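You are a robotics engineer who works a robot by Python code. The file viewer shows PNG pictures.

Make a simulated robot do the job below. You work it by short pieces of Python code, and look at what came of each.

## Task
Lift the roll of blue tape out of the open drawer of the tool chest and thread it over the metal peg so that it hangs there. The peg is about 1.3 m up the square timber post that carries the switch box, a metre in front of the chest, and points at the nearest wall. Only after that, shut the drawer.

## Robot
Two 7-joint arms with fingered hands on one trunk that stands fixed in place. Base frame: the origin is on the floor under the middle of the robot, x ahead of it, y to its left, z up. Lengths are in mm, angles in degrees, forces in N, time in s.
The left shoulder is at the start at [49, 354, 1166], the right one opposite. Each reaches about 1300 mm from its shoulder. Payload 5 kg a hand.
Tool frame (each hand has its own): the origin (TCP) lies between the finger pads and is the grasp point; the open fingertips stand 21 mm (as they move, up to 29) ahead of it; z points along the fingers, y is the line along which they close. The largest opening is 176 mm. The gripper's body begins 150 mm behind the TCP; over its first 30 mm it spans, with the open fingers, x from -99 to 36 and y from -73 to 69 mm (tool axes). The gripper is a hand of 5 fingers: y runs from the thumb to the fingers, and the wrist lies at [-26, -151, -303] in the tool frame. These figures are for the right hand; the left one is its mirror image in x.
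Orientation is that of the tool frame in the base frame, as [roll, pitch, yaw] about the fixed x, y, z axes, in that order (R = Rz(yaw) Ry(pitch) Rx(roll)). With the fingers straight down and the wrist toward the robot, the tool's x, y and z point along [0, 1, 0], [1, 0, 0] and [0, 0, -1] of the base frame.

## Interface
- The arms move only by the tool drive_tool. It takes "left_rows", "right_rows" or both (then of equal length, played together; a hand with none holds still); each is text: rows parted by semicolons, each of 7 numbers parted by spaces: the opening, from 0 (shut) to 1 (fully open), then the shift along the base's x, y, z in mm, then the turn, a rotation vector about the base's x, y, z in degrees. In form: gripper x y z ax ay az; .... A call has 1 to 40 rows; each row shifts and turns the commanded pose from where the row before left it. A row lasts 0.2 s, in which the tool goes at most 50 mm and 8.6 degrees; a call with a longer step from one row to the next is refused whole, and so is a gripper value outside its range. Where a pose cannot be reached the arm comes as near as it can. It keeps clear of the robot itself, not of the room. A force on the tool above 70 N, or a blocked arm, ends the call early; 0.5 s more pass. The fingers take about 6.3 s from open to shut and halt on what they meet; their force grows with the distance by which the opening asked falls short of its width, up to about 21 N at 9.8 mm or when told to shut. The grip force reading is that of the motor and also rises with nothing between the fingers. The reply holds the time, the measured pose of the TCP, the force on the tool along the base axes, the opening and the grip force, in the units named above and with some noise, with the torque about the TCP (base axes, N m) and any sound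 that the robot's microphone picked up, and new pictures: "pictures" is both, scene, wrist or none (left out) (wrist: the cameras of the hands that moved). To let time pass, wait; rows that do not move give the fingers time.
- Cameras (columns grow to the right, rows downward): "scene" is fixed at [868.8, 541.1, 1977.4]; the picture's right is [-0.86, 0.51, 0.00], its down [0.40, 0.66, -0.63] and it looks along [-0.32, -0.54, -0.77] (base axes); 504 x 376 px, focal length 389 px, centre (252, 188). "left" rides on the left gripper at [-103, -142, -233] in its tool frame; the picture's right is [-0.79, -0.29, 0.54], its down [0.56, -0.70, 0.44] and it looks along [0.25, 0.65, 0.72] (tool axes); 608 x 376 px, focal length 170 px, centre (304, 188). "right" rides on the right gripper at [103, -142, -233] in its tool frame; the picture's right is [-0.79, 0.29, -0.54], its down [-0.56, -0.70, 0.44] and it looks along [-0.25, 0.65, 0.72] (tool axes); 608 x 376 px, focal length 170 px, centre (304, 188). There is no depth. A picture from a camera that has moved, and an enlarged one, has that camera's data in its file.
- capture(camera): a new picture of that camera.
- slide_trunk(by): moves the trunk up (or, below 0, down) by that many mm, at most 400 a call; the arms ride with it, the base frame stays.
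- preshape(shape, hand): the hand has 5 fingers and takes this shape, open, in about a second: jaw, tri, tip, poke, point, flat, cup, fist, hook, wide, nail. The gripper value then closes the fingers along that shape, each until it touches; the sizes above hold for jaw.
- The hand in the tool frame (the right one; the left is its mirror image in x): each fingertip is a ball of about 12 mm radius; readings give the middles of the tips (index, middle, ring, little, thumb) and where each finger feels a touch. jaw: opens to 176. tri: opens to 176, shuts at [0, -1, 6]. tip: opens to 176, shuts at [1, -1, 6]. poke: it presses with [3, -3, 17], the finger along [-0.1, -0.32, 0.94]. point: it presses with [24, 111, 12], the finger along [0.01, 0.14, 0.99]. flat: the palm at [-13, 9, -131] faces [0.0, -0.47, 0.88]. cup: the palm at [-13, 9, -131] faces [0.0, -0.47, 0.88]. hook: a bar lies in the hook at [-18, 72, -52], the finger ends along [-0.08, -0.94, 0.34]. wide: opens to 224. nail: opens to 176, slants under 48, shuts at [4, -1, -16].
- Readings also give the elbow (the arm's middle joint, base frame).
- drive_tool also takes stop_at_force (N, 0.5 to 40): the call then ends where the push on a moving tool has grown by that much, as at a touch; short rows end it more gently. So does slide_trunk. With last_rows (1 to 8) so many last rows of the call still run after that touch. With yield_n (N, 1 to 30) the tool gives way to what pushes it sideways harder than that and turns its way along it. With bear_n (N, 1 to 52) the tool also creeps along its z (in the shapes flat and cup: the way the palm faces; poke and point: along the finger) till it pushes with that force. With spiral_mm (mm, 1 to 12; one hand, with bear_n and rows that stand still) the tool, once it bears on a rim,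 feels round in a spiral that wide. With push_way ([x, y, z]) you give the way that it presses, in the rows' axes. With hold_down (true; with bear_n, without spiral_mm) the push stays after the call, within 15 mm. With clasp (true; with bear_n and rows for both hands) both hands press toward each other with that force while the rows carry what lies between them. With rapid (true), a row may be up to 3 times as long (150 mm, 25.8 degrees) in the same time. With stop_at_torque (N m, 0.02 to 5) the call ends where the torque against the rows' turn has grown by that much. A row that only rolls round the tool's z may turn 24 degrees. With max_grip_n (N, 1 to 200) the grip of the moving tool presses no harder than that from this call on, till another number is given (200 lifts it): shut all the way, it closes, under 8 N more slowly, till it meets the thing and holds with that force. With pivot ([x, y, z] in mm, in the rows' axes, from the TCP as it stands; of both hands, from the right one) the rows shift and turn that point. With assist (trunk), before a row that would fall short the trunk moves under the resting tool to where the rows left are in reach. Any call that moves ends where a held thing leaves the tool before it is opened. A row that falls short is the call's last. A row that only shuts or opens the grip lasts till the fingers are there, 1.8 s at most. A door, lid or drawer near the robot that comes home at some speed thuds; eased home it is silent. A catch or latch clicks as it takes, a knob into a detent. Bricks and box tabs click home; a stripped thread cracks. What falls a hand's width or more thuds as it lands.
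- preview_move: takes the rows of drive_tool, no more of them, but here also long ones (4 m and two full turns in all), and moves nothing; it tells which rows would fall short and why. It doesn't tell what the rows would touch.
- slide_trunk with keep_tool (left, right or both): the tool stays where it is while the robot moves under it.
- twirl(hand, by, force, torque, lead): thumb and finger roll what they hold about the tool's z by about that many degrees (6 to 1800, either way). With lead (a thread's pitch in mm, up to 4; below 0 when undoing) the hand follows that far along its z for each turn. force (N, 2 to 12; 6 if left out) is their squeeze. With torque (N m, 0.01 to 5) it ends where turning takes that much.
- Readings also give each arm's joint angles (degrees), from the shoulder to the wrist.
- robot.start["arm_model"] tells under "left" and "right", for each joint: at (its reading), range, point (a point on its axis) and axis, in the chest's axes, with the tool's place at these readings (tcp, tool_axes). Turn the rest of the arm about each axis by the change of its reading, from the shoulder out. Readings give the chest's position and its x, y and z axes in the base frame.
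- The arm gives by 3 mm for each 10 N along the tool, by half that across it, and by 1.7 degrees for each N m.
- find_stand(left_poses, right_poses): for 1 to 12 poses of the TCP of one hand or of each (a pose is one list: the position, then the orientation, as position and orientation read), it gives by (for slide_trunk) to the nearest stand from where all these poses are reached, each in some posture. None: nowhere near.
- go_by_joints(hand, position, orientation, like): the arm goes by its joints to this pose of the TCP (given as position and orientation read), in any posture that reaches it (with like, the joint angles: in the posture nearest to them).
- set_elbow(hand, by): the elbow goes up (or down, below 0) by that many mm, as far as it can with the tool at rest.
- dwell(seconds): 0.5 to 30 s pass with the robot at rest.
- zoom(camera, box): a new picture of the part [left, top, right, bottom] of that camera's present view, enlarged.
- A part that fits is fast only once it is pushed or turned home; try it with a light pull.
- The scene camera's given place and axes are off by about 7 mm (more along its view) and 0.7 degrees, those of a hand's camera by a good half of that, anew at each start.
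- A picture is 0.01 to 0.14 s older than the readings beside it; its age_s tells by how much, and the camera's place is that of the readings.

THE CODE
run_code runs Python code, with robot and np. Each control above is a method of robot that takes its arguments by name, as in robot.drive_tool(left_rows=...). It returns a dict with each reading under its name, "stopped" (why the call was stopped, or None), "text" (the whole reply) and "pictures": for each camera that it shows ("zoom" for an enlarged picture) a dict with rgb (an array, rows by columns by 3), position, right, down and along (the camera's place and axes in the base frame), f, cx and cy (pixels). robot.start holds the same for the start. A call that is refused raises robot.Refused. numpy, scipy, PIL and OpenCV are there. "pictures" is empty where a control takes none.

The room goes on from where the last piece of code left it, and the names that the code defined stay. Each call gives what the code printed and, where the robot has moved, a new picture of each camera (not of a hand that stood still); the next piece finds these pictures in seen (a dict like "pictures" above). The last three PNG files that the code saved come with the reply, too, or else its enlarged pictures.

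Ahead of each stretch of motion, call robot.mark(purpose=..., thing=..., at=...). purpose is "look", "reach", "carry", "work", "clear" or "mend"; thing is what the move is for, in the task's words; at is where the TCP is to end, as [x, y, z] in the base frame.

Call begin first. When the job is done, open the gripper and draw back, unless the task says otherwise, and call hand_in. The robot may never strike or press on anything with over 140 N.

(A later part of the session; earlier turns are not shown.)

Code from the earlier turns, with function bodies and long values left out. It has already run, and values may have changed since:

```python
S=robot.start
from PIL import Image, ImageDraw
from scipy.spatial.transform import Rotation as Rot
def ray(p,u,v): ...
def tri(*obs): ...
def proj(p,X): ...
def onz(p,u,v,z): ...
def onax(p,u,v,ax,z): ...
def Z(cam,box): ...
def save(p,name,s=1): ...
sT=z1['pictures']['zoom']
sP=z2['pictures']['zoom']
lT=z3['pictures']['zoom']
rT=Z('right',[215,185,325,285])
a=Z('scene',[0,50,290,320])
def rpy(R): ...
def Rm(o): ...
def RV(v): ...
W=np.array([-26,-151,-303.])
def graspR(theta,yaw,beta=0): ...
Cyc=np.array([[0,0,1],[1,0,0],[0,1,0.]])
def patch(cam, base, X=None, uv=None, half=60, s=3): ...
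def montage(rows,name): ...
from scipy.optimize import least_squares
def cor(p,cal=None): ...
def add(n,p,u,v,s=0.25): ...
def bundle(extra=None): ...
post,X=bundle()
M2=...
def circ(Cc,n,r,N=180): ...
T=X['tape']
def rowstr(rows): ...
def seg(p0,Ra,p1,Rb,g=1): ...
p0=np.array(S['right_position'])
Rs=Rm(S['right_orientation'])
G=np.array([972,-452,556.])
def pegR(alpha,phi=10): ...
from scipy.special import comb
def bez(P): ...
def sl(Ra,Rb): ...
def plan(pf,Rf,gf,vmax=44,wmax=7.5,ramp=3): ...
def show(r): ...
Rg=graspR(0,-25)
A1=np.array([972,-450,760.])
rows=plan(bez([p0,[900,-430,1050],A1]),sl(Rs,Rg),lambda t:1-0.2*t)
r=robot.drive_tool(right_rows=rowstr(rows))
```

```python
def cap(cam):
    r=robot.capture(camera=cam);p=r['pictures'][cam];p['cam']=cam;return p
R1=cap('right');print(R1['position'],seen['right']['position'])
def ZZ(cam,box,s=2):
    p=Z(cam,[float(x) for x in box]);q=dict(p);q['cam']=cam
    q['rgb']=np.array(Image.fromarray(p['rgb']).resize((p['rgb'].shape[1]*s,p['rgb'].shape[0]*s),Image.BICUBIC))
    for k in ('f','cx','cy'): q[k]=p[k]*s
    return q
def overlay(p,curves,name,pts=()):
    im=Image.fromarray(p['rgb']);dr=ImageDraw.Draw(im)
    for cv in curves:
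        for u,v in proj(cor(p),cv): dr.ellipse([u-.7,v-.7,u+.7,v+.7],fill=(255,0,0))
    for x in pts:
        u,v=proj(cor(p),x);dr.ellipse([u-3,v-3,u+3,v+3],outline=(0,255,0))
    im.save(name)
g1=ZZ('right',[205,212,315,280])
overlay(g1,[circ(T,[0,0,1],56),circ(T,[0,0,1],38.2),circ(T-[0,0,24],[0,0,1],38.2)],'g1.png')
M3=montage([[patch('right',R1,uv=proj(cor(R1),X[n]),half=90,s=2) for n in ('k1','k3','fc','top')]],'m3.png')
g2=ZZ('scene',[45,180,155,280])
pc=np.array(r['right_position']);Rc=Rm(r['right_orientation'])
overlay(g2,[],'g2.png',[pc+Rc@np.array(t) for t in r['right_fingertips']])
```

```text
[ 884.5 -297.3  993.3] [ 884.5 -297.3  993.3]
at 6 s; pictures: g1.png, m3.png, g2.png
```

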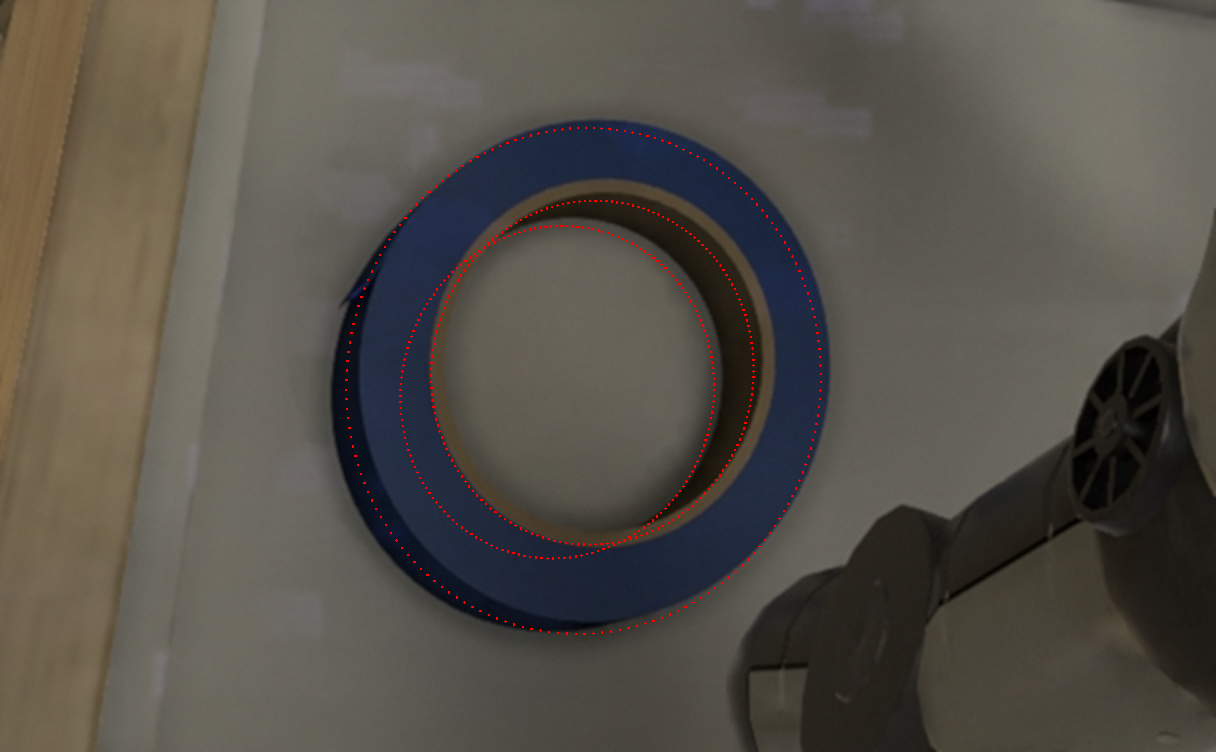

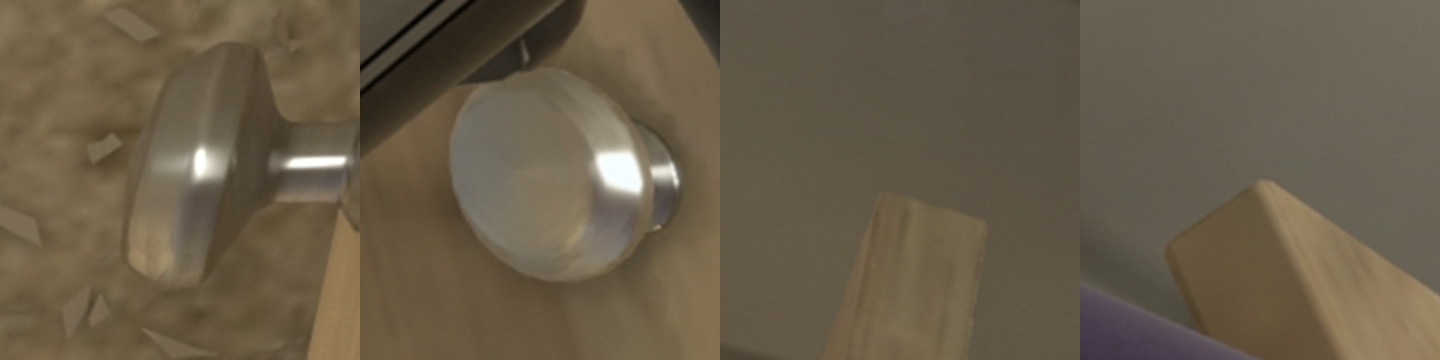

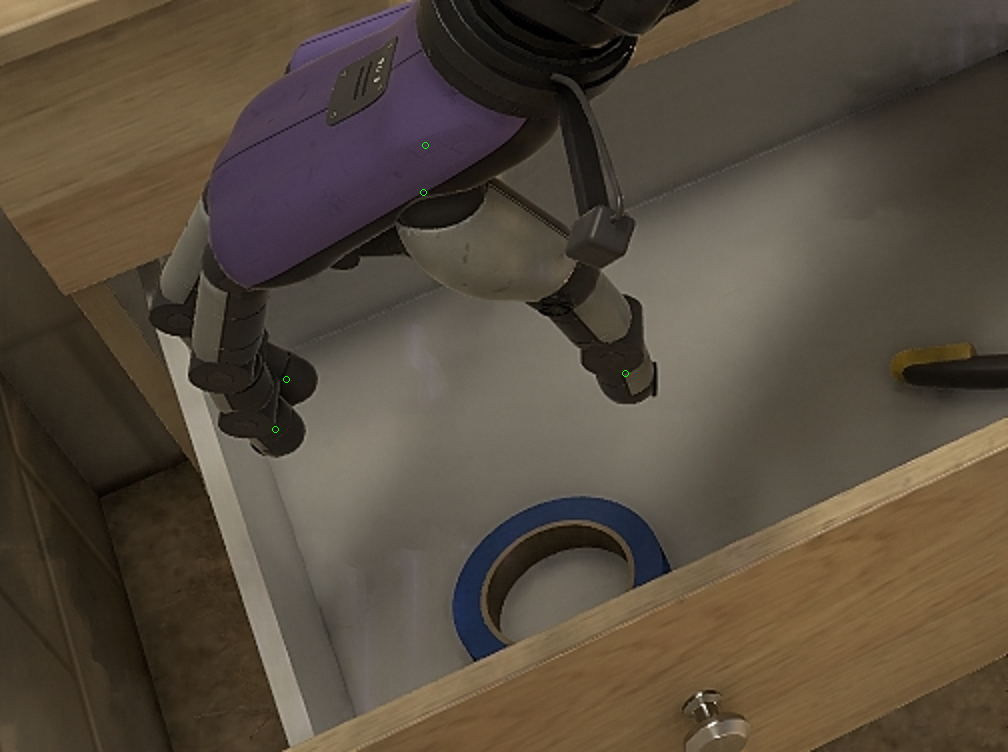

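```python
u,v=proj(cor(g1),T);add('tape',g1,u+10.5,v-10,0.2)
add('k1',M3[0][0],198,165,0.5);add('k3',M3[0][1],553,175,0.5);add('fc',M3[0][2],880,193,0.4);add('top',M3[0][3],1266,179,0.5)
post,X=bundle();T=X['tape']
pb=onax(cor(sP),317,139,0,post[0]+post[2]);pt=onax(cor(sP),131,238,1,pb[1]);print('peg base',pb,'tip',pt)
print([round(float(np.linalg.norm((onz(cor(g1),u,v,T[2])-T)[:2])),1) for u,v in ((600,120),(830,365),(360,365),(590,623),(762,365),(600,192),(445,365),(600,533))])
for h in (22,24,26): print(h,[round(float(np.linalg.norm((onz(cor(g1),u,v,T[2]-h)-T)[:2])),1) for u,v in ((722,380),(660,255),(332,400))])
print('side wall',onz(cor(g1),1160,10,T[2]-24))
AM=S['arm_model']['right']
CP=np.array(S['chest position']);CA=np.array(S['chest axes']).T
def fk(q,CP=CP,CA=CA):
    Rr=np.eye(3);t=np.zeros(3);pts=[]
    for i in range(7):
        p=np.array(AM['point'][i]);ax=np.array(AM['axis'][i]);pts.append(Rr@p+t)
        Ri=RV(ax/np.linalg.norm(ax)*(q[i]-AM['at'][i]));t=t+Rr@(p-Ri@p);Rr=Rr@Ri
    return CP+CA@(Rr@np.array(AM['tcp'])+t),CA@Rr@np.array(AM['tool_axes']).T,CP+np.array(pts)@CA.T
q=np.array(r['right_joint angles']);print(fk(q)[0],rpy(fk(q)[1]),fk(q)[2][3])
lo,hi=np.array(AM['range']).T
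def ik(P,R,q0,w=0.02):
    def res(q):
        p,Rr,_=fk(q);return np.r_[p-P,5*Rot.from_matrix(Rr@R.T).as_rotvec(degrees=True),w*(q-q0)]
    s=least_squares(res,np.clip(q0,lo+.1,hi-.1),bounds=(lo,hi));return s.x,np.linalg.norm(s.fun[:6])
for phi in (20,10,0,-10,-20):
  for xc,alpha in ((700,33),(645,25)):
    qq=q.copy();Rp=pegR(alpha,phi)
    for t in np.linspace(0,1,8)[1:]: qq,er=ik(A1+(np.array([xc,351,1290])-A1)*t,sl(Rg,Rp)(t),qq)
    print(phi,xc,qq,round(er,1),fk(qq)[2][3],round(np.linalg.norm(fk(qq)[2][5]-fk(qq)[2][1])))
```

```text
rms 0.897048243844097 max 6.697323472993809
scene [-0.8, -1.12, -0.17, 0.42, -0.07, -0.09]
right [1.17, 1.8, -3.44, -0.44, 0.44, 0.08]
left [-0.09, -0.22, 3.37, -0.05, -0.39, -0.3]
post [551.5 350.1  49.1]
k1 [ 926.4 -298.   598.7]
k2 [ 472.4 -295.8  598.5]
k3 [ 924.3 -636.9  786.9]
k4 [ 470.9 -633.8  787. ]
es [ 279.2 -118.5  274.3]
tape [ 972.4 -455.   559.1]
fc [1123.5 -323.   708.8]
fb [1088.6 -705.1  539. ]
top [1142.4 -647.5  900.6]
rag [ 609.  -713.9  901. ]
peg base [ 600.7  349.6 1291.2] tip [ 690.1  349.6 1307.6]
[56.2, 56.3, 55.9, 56.2, 38.2, 38.5, 37.8, 38.0]
22 [37.2, 36.0, 56.3]
24 [38.1, 36.8, 55.8]
26 [38.9, 37.7, 55.3]
side wall [1091.8 -641.9  535.1]
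[ 958.3 -449.2  776.1] [179.2  -0.5  65.2] [ 435.6 -671.4 1169.1]
20 700 [  83.5  -14.1  -46.9   40.   -38.4   66.4 -166.3] 0.0 [ 519.7 -206.1 1083.6] 927
20 645 [  84.3  -15.2  -48.9   40.8  -36.1   71.7 -167.4] 0.0 [ 517.4 -196.1 1089.4] 926
10 700 [  87.7  -11.8  -50.9   41.5  -42.4   66.7 -156.9] 0.0 [ 529.5 -224.1 1115.5] 924
10 645 [  88.1  -13.1  -52.3   42.1  -39.6   72.1 -158.2] 0.0 [ 526.4 -212.  1118.8] 922
0 700 [  92.8  -11.1  -54.4   40.   -46.    69.7 -148.8] 0.0 [ 533.3 -228.5 1156.3] 927
0 645 [  92.8  -12.5  -55.3   40.8  -42.8   74.8 -150.1] 0.0 [ 529.9 -215.8 1156.1] 926
-10 700 [  98.4  -12.4  -57.2   35.2  -49.1   75.  -142.8] 0.0 [ 528.9 -216.5 1202.7] 937
-10 645 [  98.   -13.7  -57.8   36.6  -45.6   79.7 -143.6] 0.0 [ 525.9 -205.5 1198.3] 935
-20 700 [ 105.1  -16.7  -59.5   24.7  -51.7   83.  -140. ] 0.0 [ 510.  -180.1 1255.2] 954
-20 645 [ 103.9  -17.2  -59.9   27.8  -48.1   86.9 -139.6] 0.0 [ 510.2 -175.8 1245. ] 950
at 6 s; pictures: none, as the robot has not moved
```

```python
pc=np.array(r['right_position'])
G=np.array([973.3,-455.4,557.])
rows=plan(bez([pc,G+[0,0,100],G]),lambda t:Rg,lambda t:0.8,vmax=36,ramp=4)
r=robot.drive_tool(right_rows=rowstr(rows));show(r)
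g1=ZZ('right',[215,130,405,310]);overlay(g1,[circ(T,[0,0,1],56)],'g1.png')
g2=ZZ('scene',[55,200,165,290]);save(g2,'g2.png')
g3=ZZ('left',[380,110,480,180]);save(g3,'g3.png')
```

```text
time: 8.9
left_position: [453.0, 77.2, 1435.8]
left_contact_force: [0.0, 0.2, -0.9]
right_position: [973.8, -455.4, 559.1]
right_orientation: [-180.0, 0.0, 65.2]
right_contact_force: [-0.5, 0.4, 0.7]
right_torque: [-0.02, 0.05, 0.02]
right_finger_gap: 141.6
right_grip_force: 0.1
right_shape: tri
right_fingertips: [[14.3, 82.9, 7.1], [-14.8, 82.9, 7.2], [-43.1, -12.2, -97.2], [-63.0, -13.4, -107.9], [0.5, -84.1, 5.0]]
right_joint angles: [84.8, 37.6, -106.3, 71.9, -134.2, 52.4, -96.1]
right_elbow: [455.9, -631.1, 1068.7]
right joints allow a turn about the tool's z of: [70.0, -30.0]
trunk travel left (down, up): [-326.0, 475.0]
chest position: [45.6, 0.3, 1168.9]
chest axes: [[0.9916, 0.0, -0.1296], [0.0, 1.0, 0.0001], [0.1296, -0.0001, 0.9916]]
stopped None
at 9 s; pictures: scene, right, g1.png, g2.png, g3.png
```

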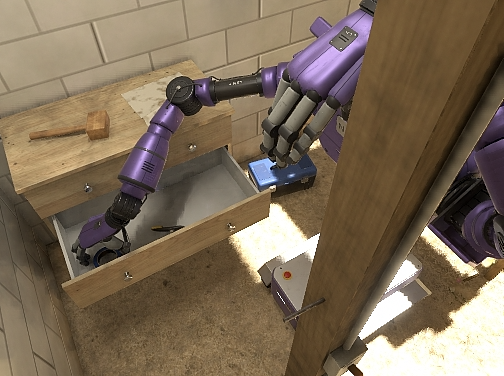

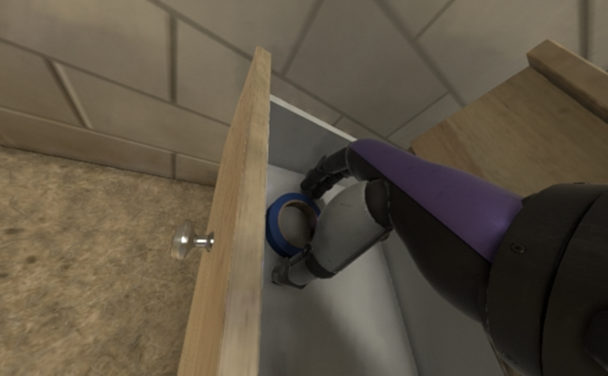

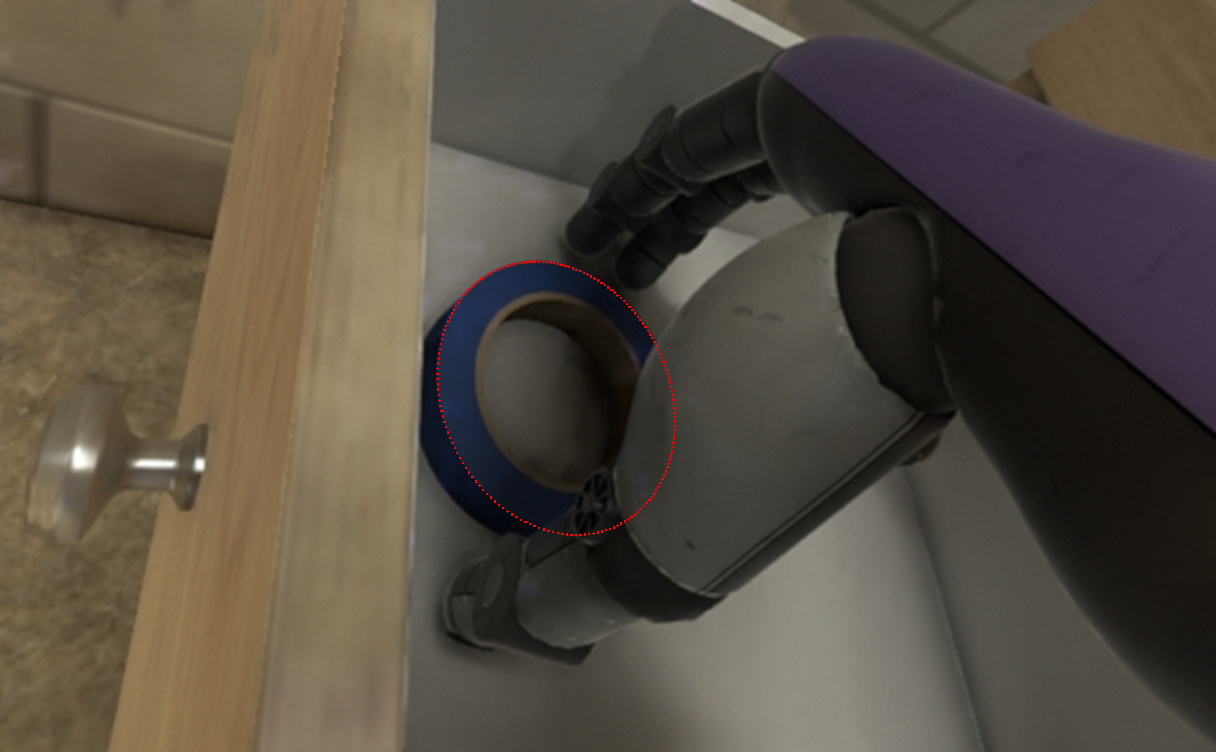

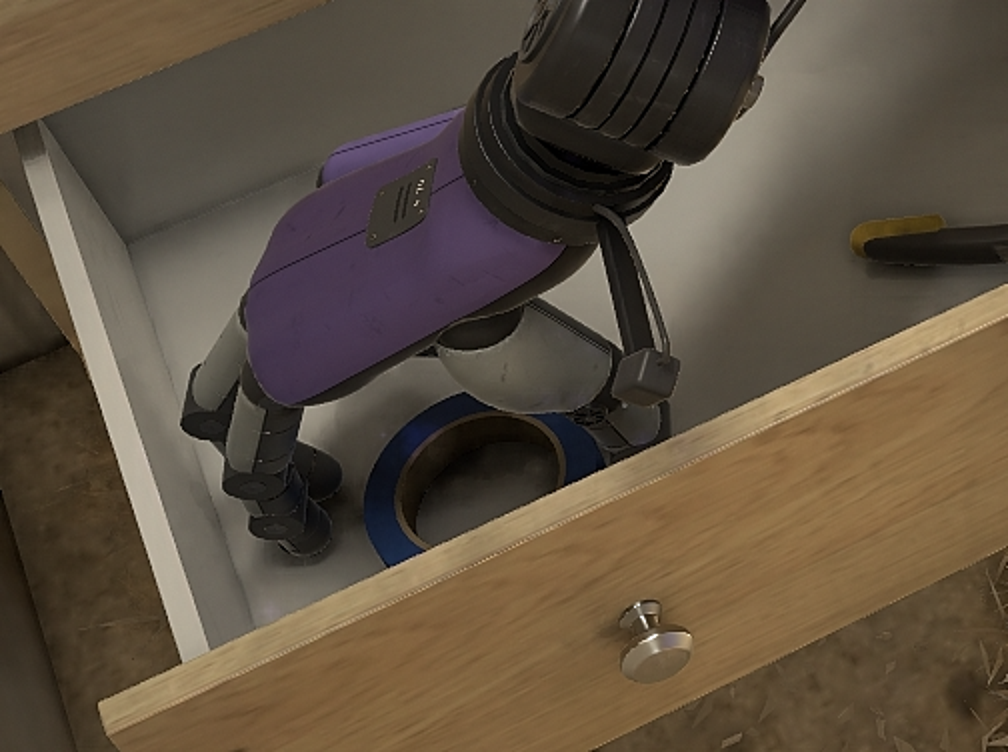

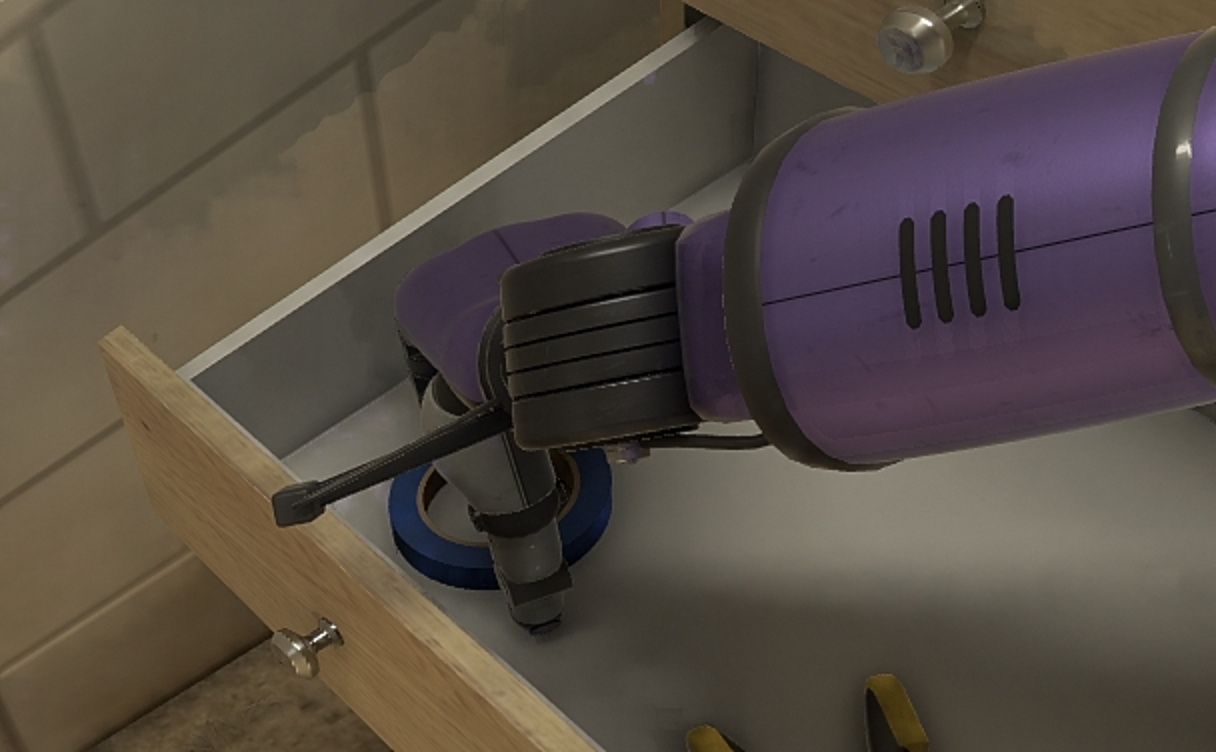

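```python
GR=0.52
r=robot.drive_tool(right_rows=rowstr([[0.77,0,0,-2.5,0,0,0],[GR,0,0,0,0,0,0],[GR,0,0,0,0,0,0]]));show(r)
g1=ZZ('right',[215,130,405,310]);overlay(g1,[circ(T,[0,0,1],56)],'g1.png')
g2=ZZ('scene',[65,220,150,285]);save(g2,'g2.png')
```

```text
time: 10.2
left_position: [453.2, 78.1, 1435.7]
left_contact_force: [-0.3, -0.2, 0.2]
right_position: [974.7, -455.1, 556.6]
right_orientation: [-179.9, -0.1, 65.2]
right_contact_force: [2.0, -0.5, 3.9]
right_mean force: [0.22, 0.09, 4.96]
right_torque: [-0.01, 0.1, 0.03]
right_finger_gap: 103.4
right_grip_force: 21.1
right_shape: tri
right_fingertips: [[14.5, 66.0, 7.0], [-15.1, 65.4, 6.0], [-43.0, -11.5, -111.2], [-64.4, -10.8, -121.8], [0.9, -63.5, 5.3]]
right_touch: [[12.6, 56.8, 7.3], [-16.3, 55.8, 9.0], -, -, [0.4, -55.3, 6.8]]
right_joint angles: [84.7, 37.5, -106.2, 71.4, -133.9, 52.1, -96.5]
right_elbow: [455.0, -631.1, 1072.3]
right joints allow a turn about the tool's z of: [70.0, -30.0]
trunk travel left (down, up): [-326.0, 475.0]
chest position: [45.5, 0.4, 1168.8]
chest axes: [[0.9916, 0.0, -0.1296], [0.0, 1.0, 0.0], [0.1296, 0.0, 0.9916]]
stopped None
at 10 s; pictures: scene, right, g1.png, g2.png
```

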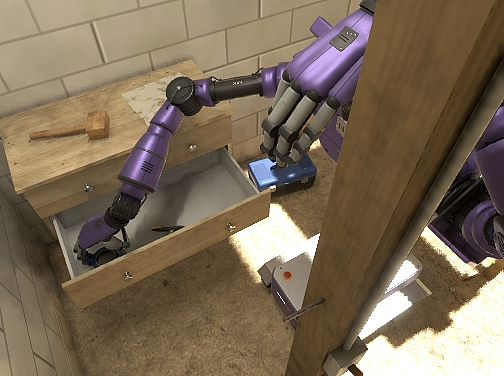

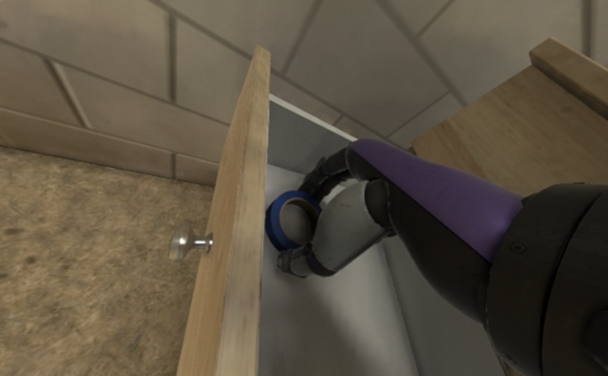

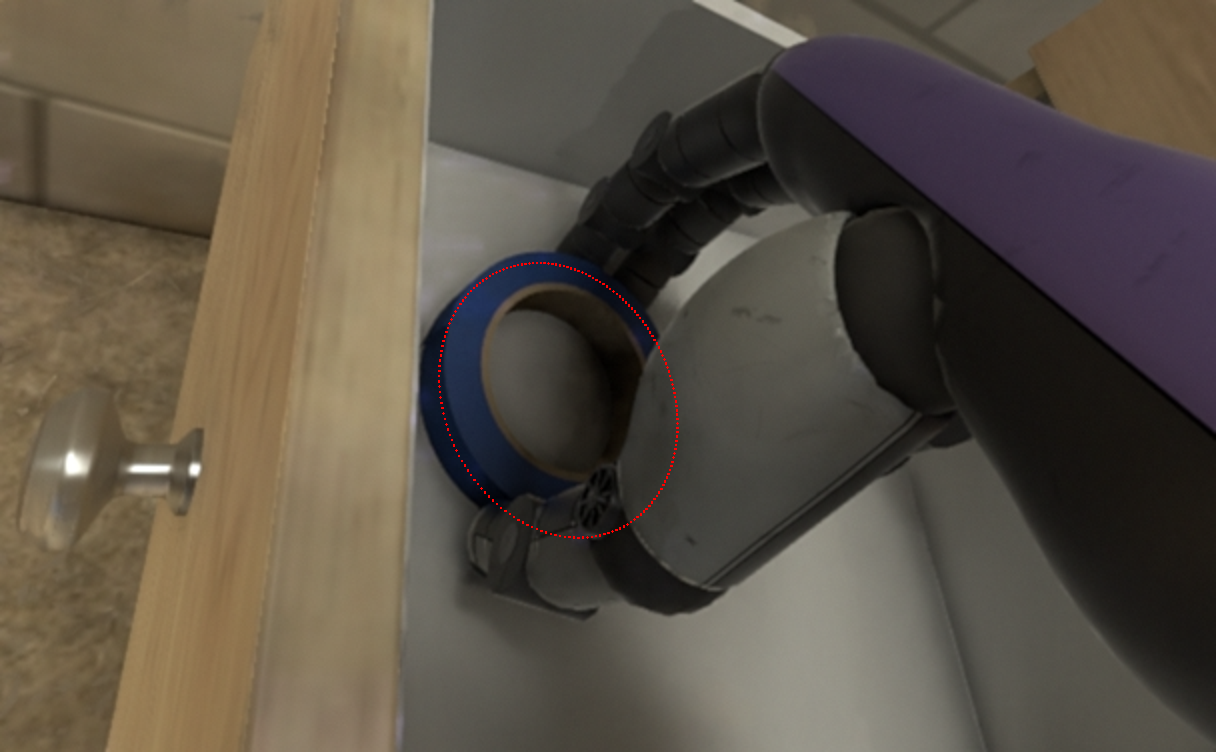

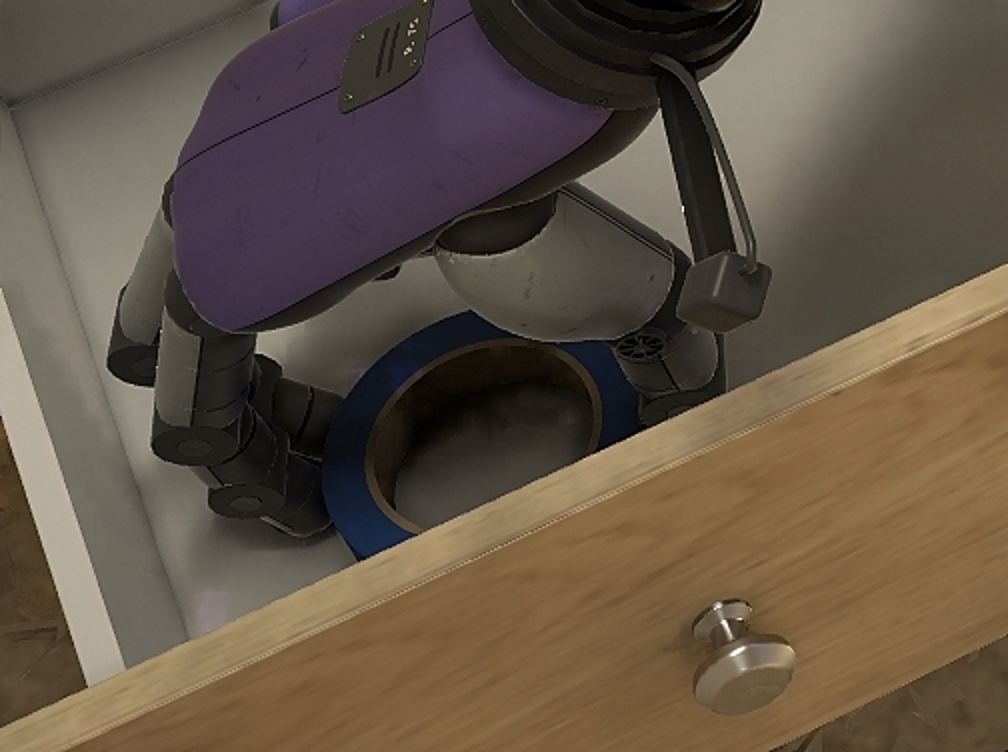

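```python
pc=np.array(r['right_position']);Rc=Rm(r['right_orientation'])
B1=np.array([755,305,1300.]);RB1=pegR(38,5)
pf=bez([pc,pc+[0,0,300],[970,-450,1050],[860,50,1300],B1])
ss=lambda t,a,b:(lambda x:x*x*(3-2*x))(np.clip((t-a)/(b-a),0,1))
s_=sl(Rc,RB1);Rf=lambda t:s_(ss(t,0.18,1))
rows=plan(pf,Rf,lambda t:GR,vmax=40,wmax=6,ramp=5)
print(len(rows),pf(0.18),pf(0.3))
pv=robot.preview_move(right_rows=rowstr(rows));print(pv['text'])
assert 'every row is in reach' in pv['text']
robot.mark(purpose='carry',thing='roll of blue tape',at=[645,350,1275])
r=robot.drive_tool(right_rows=rowstr(rows));show(r)
g1=ZZ('right',[180,130,400,320]);overlay(g1,[],'g1.png',[pb,pt])
g2=ZZ('scene',[170,230,360,376]);overlay(g2,[],'g2.png',[pb,pt])
```

```text
36 [ 971.7 -444.   755.2] [ 963.  -409.4  872.9]
every row is in reach
right fingertips at the last pose, as now bent (base frame): [[790.0, 362.0, 1307.0], [787.0, 359.0, 1277.0], [831.0, 225.0, 1251.0], [836.0, 218.0, 1230.0], [712.0, 258.0, 1307.0]]
time: 18.2
left_position: [453.1, 78.1, 1435.9]
left_contact_force: [0.3, -0.8, 0.0]
right_position: [753.9, 305.7, 1299.4]
right_orientation: [-64.0, -82.7, 26.0]
right_contact_force: [0.4, -0.6, -0.3]
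right_torque: [-0.05, -0.06, -0.03]
right_finger_gap: 103.4
right_grip_force: 21.4
right_shape: tri
right_fingertips: [[14.5, 66.0, 7.0], [-15.7, 63.8, 6.0], [-44.4, -7.2, -114.8], [-65.4, -10.4, -123.8], [0.8, -63.7, 6.0]]
right_touch: [[13.1, 57.3, 6.1], [-13.9, 53.9, 5.8], -, -, [-0.4, -52.6, 5.9]]
right_joint angles: [96.9, -1.7, -70.9, 46.9, -23.3, 59.6, -156.5]
right_elbow: [546.5, -305.9, 1184.1]
right joints allow a turn about the tool's z of: [30.0, -10.0]
trunk travel left (down, up): [-326.0, 475.0]
chest position: [46.0, -0.5, 1170.4]
chest axes: [[0.9917, 0.0, -0.1287], [0.0, 1.0, -0.0001], [0.1287, 0.0001, 0.9917]]
stopped None
at 18 s; pictures: scene, right, g1.png, g2.png
```

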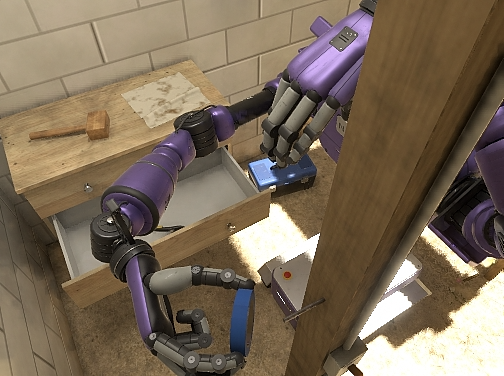

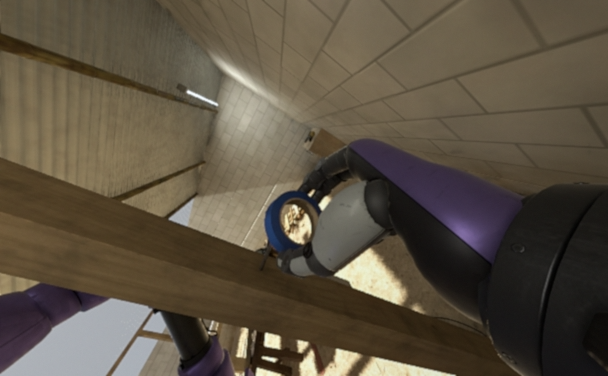

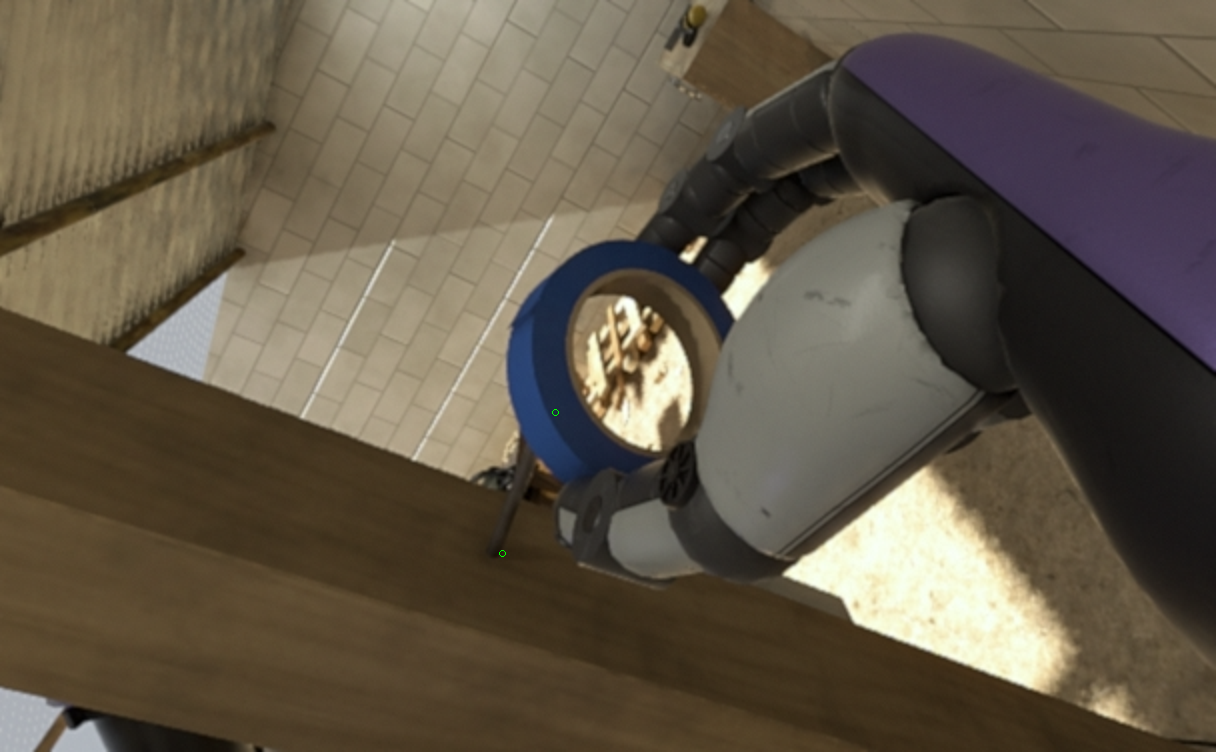

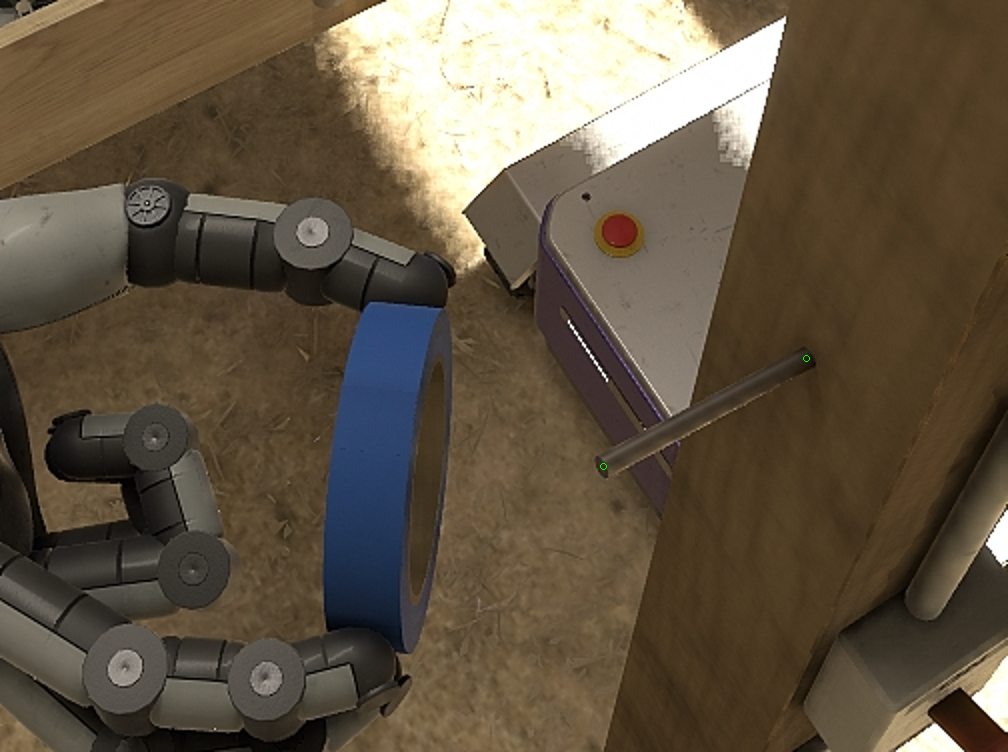

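```python
pc=np.array(r['right_position']);Rc=Rm(r['right_orientation'])
ct=np.array([0,1.5,9.5]);nt=np.array([0,0,1.])
def ringc(P,R,ct,nt):
    Cc=P+R@ct;n=R@nt
    return [circ(Cc+s*12*n,n,rr,120) for s in (-1,1) for rr in (38,56)]
h1=ZZ('right',[225,180,335,280])
h1b=dict(h1);h1b['rgb']=(255*(h1['rgb']/255.)**0.55).astype(np.uint8)
overlay(h1b,ringc(pc,Rc,ct,nt),'h1.png',[pb,pt])
h2=ZZ('scene',[215,275,335,365]);overlay(h2,ringc(pc,Rc,ct,nt),'h2.png',[pb,pt]+[pc+Rc@np.array(t) for t in r['right_fingertips']])
```

```text
at 18 s; pictures: h1.png, h2.png
```

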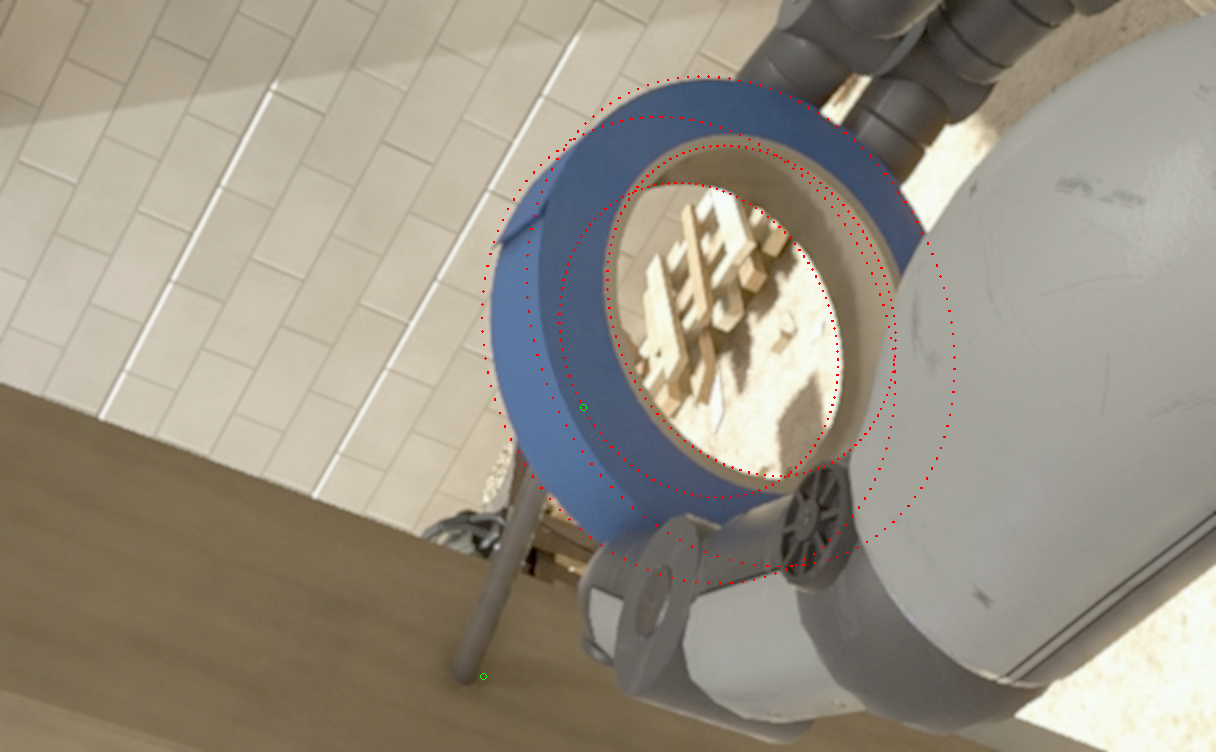

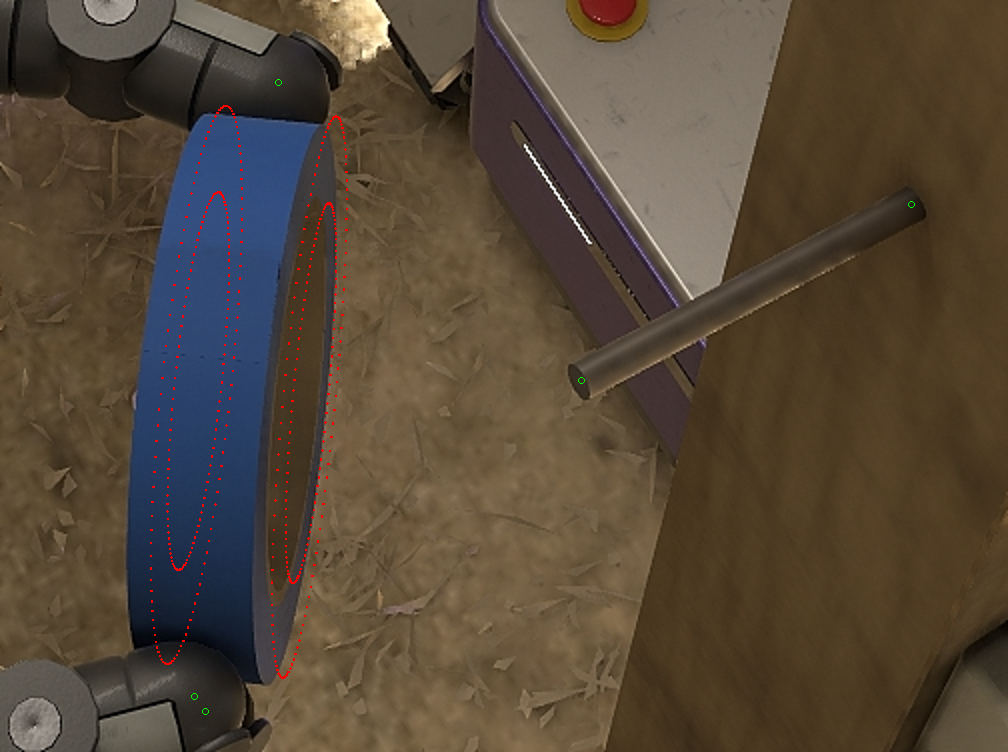

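```python
pb2,er=tri((cor(h1),464,675),(cor(h2),912,204));print(pb2,er)
o,d1=ray(cor(h1),464,675);_,d2=ray(cor(h1),531,490);n=np.cross(d1,d2)
o2,d3=ray(cor(h2),579,382);pt2=o2+d3*((o-o2)@n)/(d3@n);print(pt2,np.linalg.norm(pt2-pb2))
print('post edges',onax(cor(g1),0,487,0,pb2[0]),onax(cor(g1),600,665,0,pb2[0]),onax(cor(g1),0,310,0,pb2[0]),onax(cor(g1),470,482,0,pb2[0]))
ct=np.array([-1.5,1.5,8.5])
def clear(P,R,gap=64):
    Cc=P+R@ct;n=R[:,2]
    L=pb2+np.linspace(0,1,91)[:,None]*(pt2-pb2)-Cc
    ax=L@n;rad=np.linalg.norm(L-ax[:,None]*n,axis=1)
    dd=np.hypot(np.maximum(np.abs(ax)-12,0),np.maximum(np.abs(rad-47)-9,0)).min()-4
    def boxd(Q): return np.linalg.norm(np.maximum(np.abs(np.atleast_2d(Q)[:,:2]-[pb2[0]-50,pb2[1]])-50,0),axis=1).min()
    return round(dd,1),round(boxd(np.vstack(ringc(P,R,ct,nt))),1),round(boxd(P+R@[0,-gap,6])-15,1)
def pegat(x): return pb2+(pt2-pb2)*(x-pb2[0])/(pt2[0]-pb2[0])
for xe,al in ((648,25),(645,24),(642,22),(640,21)):
    RE=pegR(al,5);CE=pegat(xe)+[0,0,-29];PE=CE-RE@ct
    pf=bez([pc,pegat(700)+[5,-6,-6],pegat(660)+[8,-4,0],PE]);Rf=lambda t:sl(Rc,RE)(t**1.3)
    rows=plan(pf,Rf,lambda t:GR,vmax=12,wmax=2,ramp=2)
    print(xe,al,len(rows),[clear(pf(t),Rf(t)) for t in np.linspace(0,1,11)],clear(PE,RE,82))
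    print(robot.preview_move(right_rows=rowstr(rows))['text'])
```

```text
[ 600.9  349.7 1295.9] [1.6, 1.6]
[ 692.1  351.1 1313.4] 92.95107411266812
post edges [ 600.9  300.6 1496.6] [ 600.9  300.2 1235.3] [ 600.9  395.8 1560.9] [ 600.9  394.9 1315.7]
648 25 13 [(np.float64(58.5), np.float64(105.7), np.float64(101.6)), (np.float64(43.7), np.float64(90.1), np.float64(85.2)), (np.float64(32.7), np.float64(76.3), np.float64(70.8)), (np.float64(25.9), np.float64(64.0), np.float64(58.0)), (np.float64(22.9), np.float64(53.1), np.float64(46.6)), (np.float64(19.9), np.float64(43.2), np.float64(36.7)), (np.float64(15.9), np.float64(34.4), np.float64(28.2)), (np.float64(13.6), np.float64(26.9), np.float64(21.1)), (np.float64(11.6), np.float64(20.8), np.float64(15.5)), (np.float64(7.3), np.float64(15.9), np.float64(11.5)), (np.float64(0.8), np.float64(12.6), np.float64(9.2))] (np.float64(0.8), np.float64(12.6), np.float64(14.6))
every row is in reach
right fingertips at the last pose, as now bent (base frame): [[677.0, 408.0, 1286.0], [675.0, 404.0, 1256.0], [754.0, 287.0, 1229.0], [758.0, 280.0, 1208.0], [623.0, 289.0, 1283.0]]
645 24 13 [(np.float64(58.5), np.float64(105.7), np.float64(101.6)), (np.float64(43.7), np.float64(90.1), np.float64(85.3)), (np.float64(32.7), np.float64(76.3), np.float64(70.9)), (np.float64(25.8), np.float64(64.1), np.float64(58.1)), (np.float64(22.8), np.float64(53.1), np.float64(46.8)), (np.float64(19.7), np.float64(43.1), np.float64(36.8)), (np.float64(15.6), np.float64(34.1), np.float64(28.1)), (np.float64(13.8), np.float64(26.4), np.float64(20.8)), (np.float64(11.8), np.float64(19.8), np.float64(14.9)), (np.float64(7.5), np.float64(14.4), np.float64(10.4)), (np.float64(0.9), np.float64(10.4), np.float64(7.6))] (np.float64(0.9), np.float64(10.4), np.float64(14.4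))
every row is in reach
right fingertips at the last pose, as now bent (base frame): [[673.0, 409.0, 1285.0], [671.0, 405.0, 1255.0], [752.0, 289.0, 1229.0], [756.0, 282.0, 1208.0], [621.0, 289.0, 1283.0]]
642 22 13 [(np.float64(58.5), np.float64(105.7), np.float64(101.6)), (np.float64(43.7), np.float64(90.2), np.float64(85.4)), (np.float64(32.7), np.float64(76.5), np.float64(71.1)), (np.float64(25.7), np.float64(64.3), np.float64(58.4)), (np.float64(22.7), np.float64(53.2), np.float64(47.2)), (np.float64(19.5), np.float64(43.2), np.float64(37.2)), (np.float64(15.5), np.float64(34.2), np.float64(28.5)), (np.float64(14.2), np.float64(26.2), np.float64(21.1)), (np.float64(12.1), np.float64(19.3), np.float64(15.0)), (np.float64(7.7), np.float64(13.6), np.float64(10.3)), (np.float64(1.2), np.float64(9.0), np.float64(7.2))] (np.float64(1.2), np.float64(9.0), np.float64(15.2))
every row is in reach
right fingertips at the last pose, as now bent (base frame): [[668.0, 410.0, 1285.0], [666.0, 406.0, 1255.0], [751.0, 293.0, 1229.0], [756.0, 286.0, 1208.0], [620.0, 288.0, 1282.0]]
640 21 14 [(np.float64(58.5), np.float64(105.7), np.float64(101.6)), (np.float64(43.7), np.float64(90.2), np.float64(85.4)), (np.float64(32.7), np.float64(76.5), np.float64(71.2)), (np.float64(25.6), np.float64(64.3), np.float64(58.6)), (np.float64(22.6), np.float64(53.3), np.float64(47.4)), (np.float64(19.3), np.float64(43.2), np.float64(37.4)), (np.float64(15.4), np.float64(34.1), np.float64(28.7)), (np.float64(14.3), np.float64(26.0), np.float64(21.1)), (np.float64(12.3), np.float64(18.9), np.float64(14.9)), (np.float64(7.9), np.float64(12.8), np.float64(10.0)), (np.float64(1.3), np.float64(7.9), np.float64(6.5))] (np.float64(1.3), np.float64(7.9), np.float64(15.4))
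every row is in reach
right fingertips at the last pose, as now bent (base frame): [[665.0, 410.0, 1284.0], [664.0, 406.0, 1254.0], [750.0, 295.0, 1228.0], [755.0, 287.0, 1208.0], [620.0, 287.0, 1282.0]]
at 18 s; pictures: scene
```

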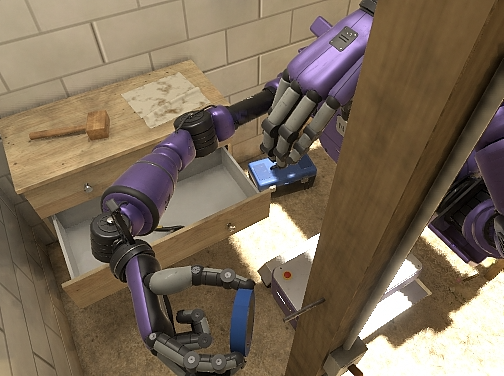

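```python
RE=pegR(23,5);CE=pegat(643)+[0,0,-29.5];PE=CE-RE@ct
pf=bez([pc,pegat(700)+[5,-3,-6],pegat(660)+[8,0,0],PE]);Rf=lambda t:sl(Rc,RE)(t**1.3)
rows=plan(pf,Rf,lambda t:GR,vmax=8,wmax=2,ramp=2)
pv=robot.preview_move(right_rows=rowstr(rows));assert 'every row is in reach' in pv['text']
robot.mark(purpose='carry',thing='roll of blue tape onto the metal peg',at=[round(float(x)) for x in PE])
r=robot.drive_tool(right_rows=rowstr(rows),stop_at_force=4);show(r);print(PE)
pc=np.array(r['right_position']);Rc=Rm(r['right_orientation']);print(clear(pc,Rc))
h1=ZZ('right',[235,170,345,270]);h1b=dict(h1);h1b['rgb']=(255*(h1['rgb']/255.)**0.7).astype(np.uint8)
overlay(h1b,[],'h1.png',[pb2,pt2])
h2=ZZ('scene',[240,265,380,376]);overlay(h2,[],'h2.png',[pb2,pt2])
```

```text
time: 23.8
left_position: [453.2, 78.4, 1436.4]
left_contact_force: [-0.1, 0.3, 0.1]
right_position: [650.7, 344.6, 1274.7]
right_orientation: [-69.6, -84.3, 47.2]
right_contact_force: [-0.3, 0.2, -1.2]
right_torque: [0.03, -0.02, -0.01]
right_finger_gap: 103.1
right_grip_force: 20.7
right_shape: tri
right_fingertips: [[14.5, 66.0, 7.0], [-15.7, 63.8, 6.0], [-44.4, -7.2, -114.8], [-65.4, -10.4, -123.8], [0.0, -63.6, 5.4]]
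right_touch: [[12.5, 55.2, 6.9], [-13.9, 53.4, 5.6], -, -, [-1.0, -53.2, 6.5]]
right_joint angles: [98.1, -9.1, -75.9, 42.2, -15.2, 70.7, -163.6]
right_elbow: [535.8, -238.1, 1188.5]
right joints allow a turn about the tool's z of: [30.0, -10.0]
trunk travel left (down, up): [-326.0, 475.0]
chest position: [46.3, -0.4, 1168.5]
chest axes: [[0.9916, 0.0, -0.1294], [0.0, 1.0, -0.0003], [0.1294, 0.0003, 0.9916]]
stopped None
[ 650.3  345.8 1275.8]
(np.float64(-0.8), np.float64(9.9), np.float64(8.3))
at 24 s; pictures: scene, right, h1.png, h2.png
```

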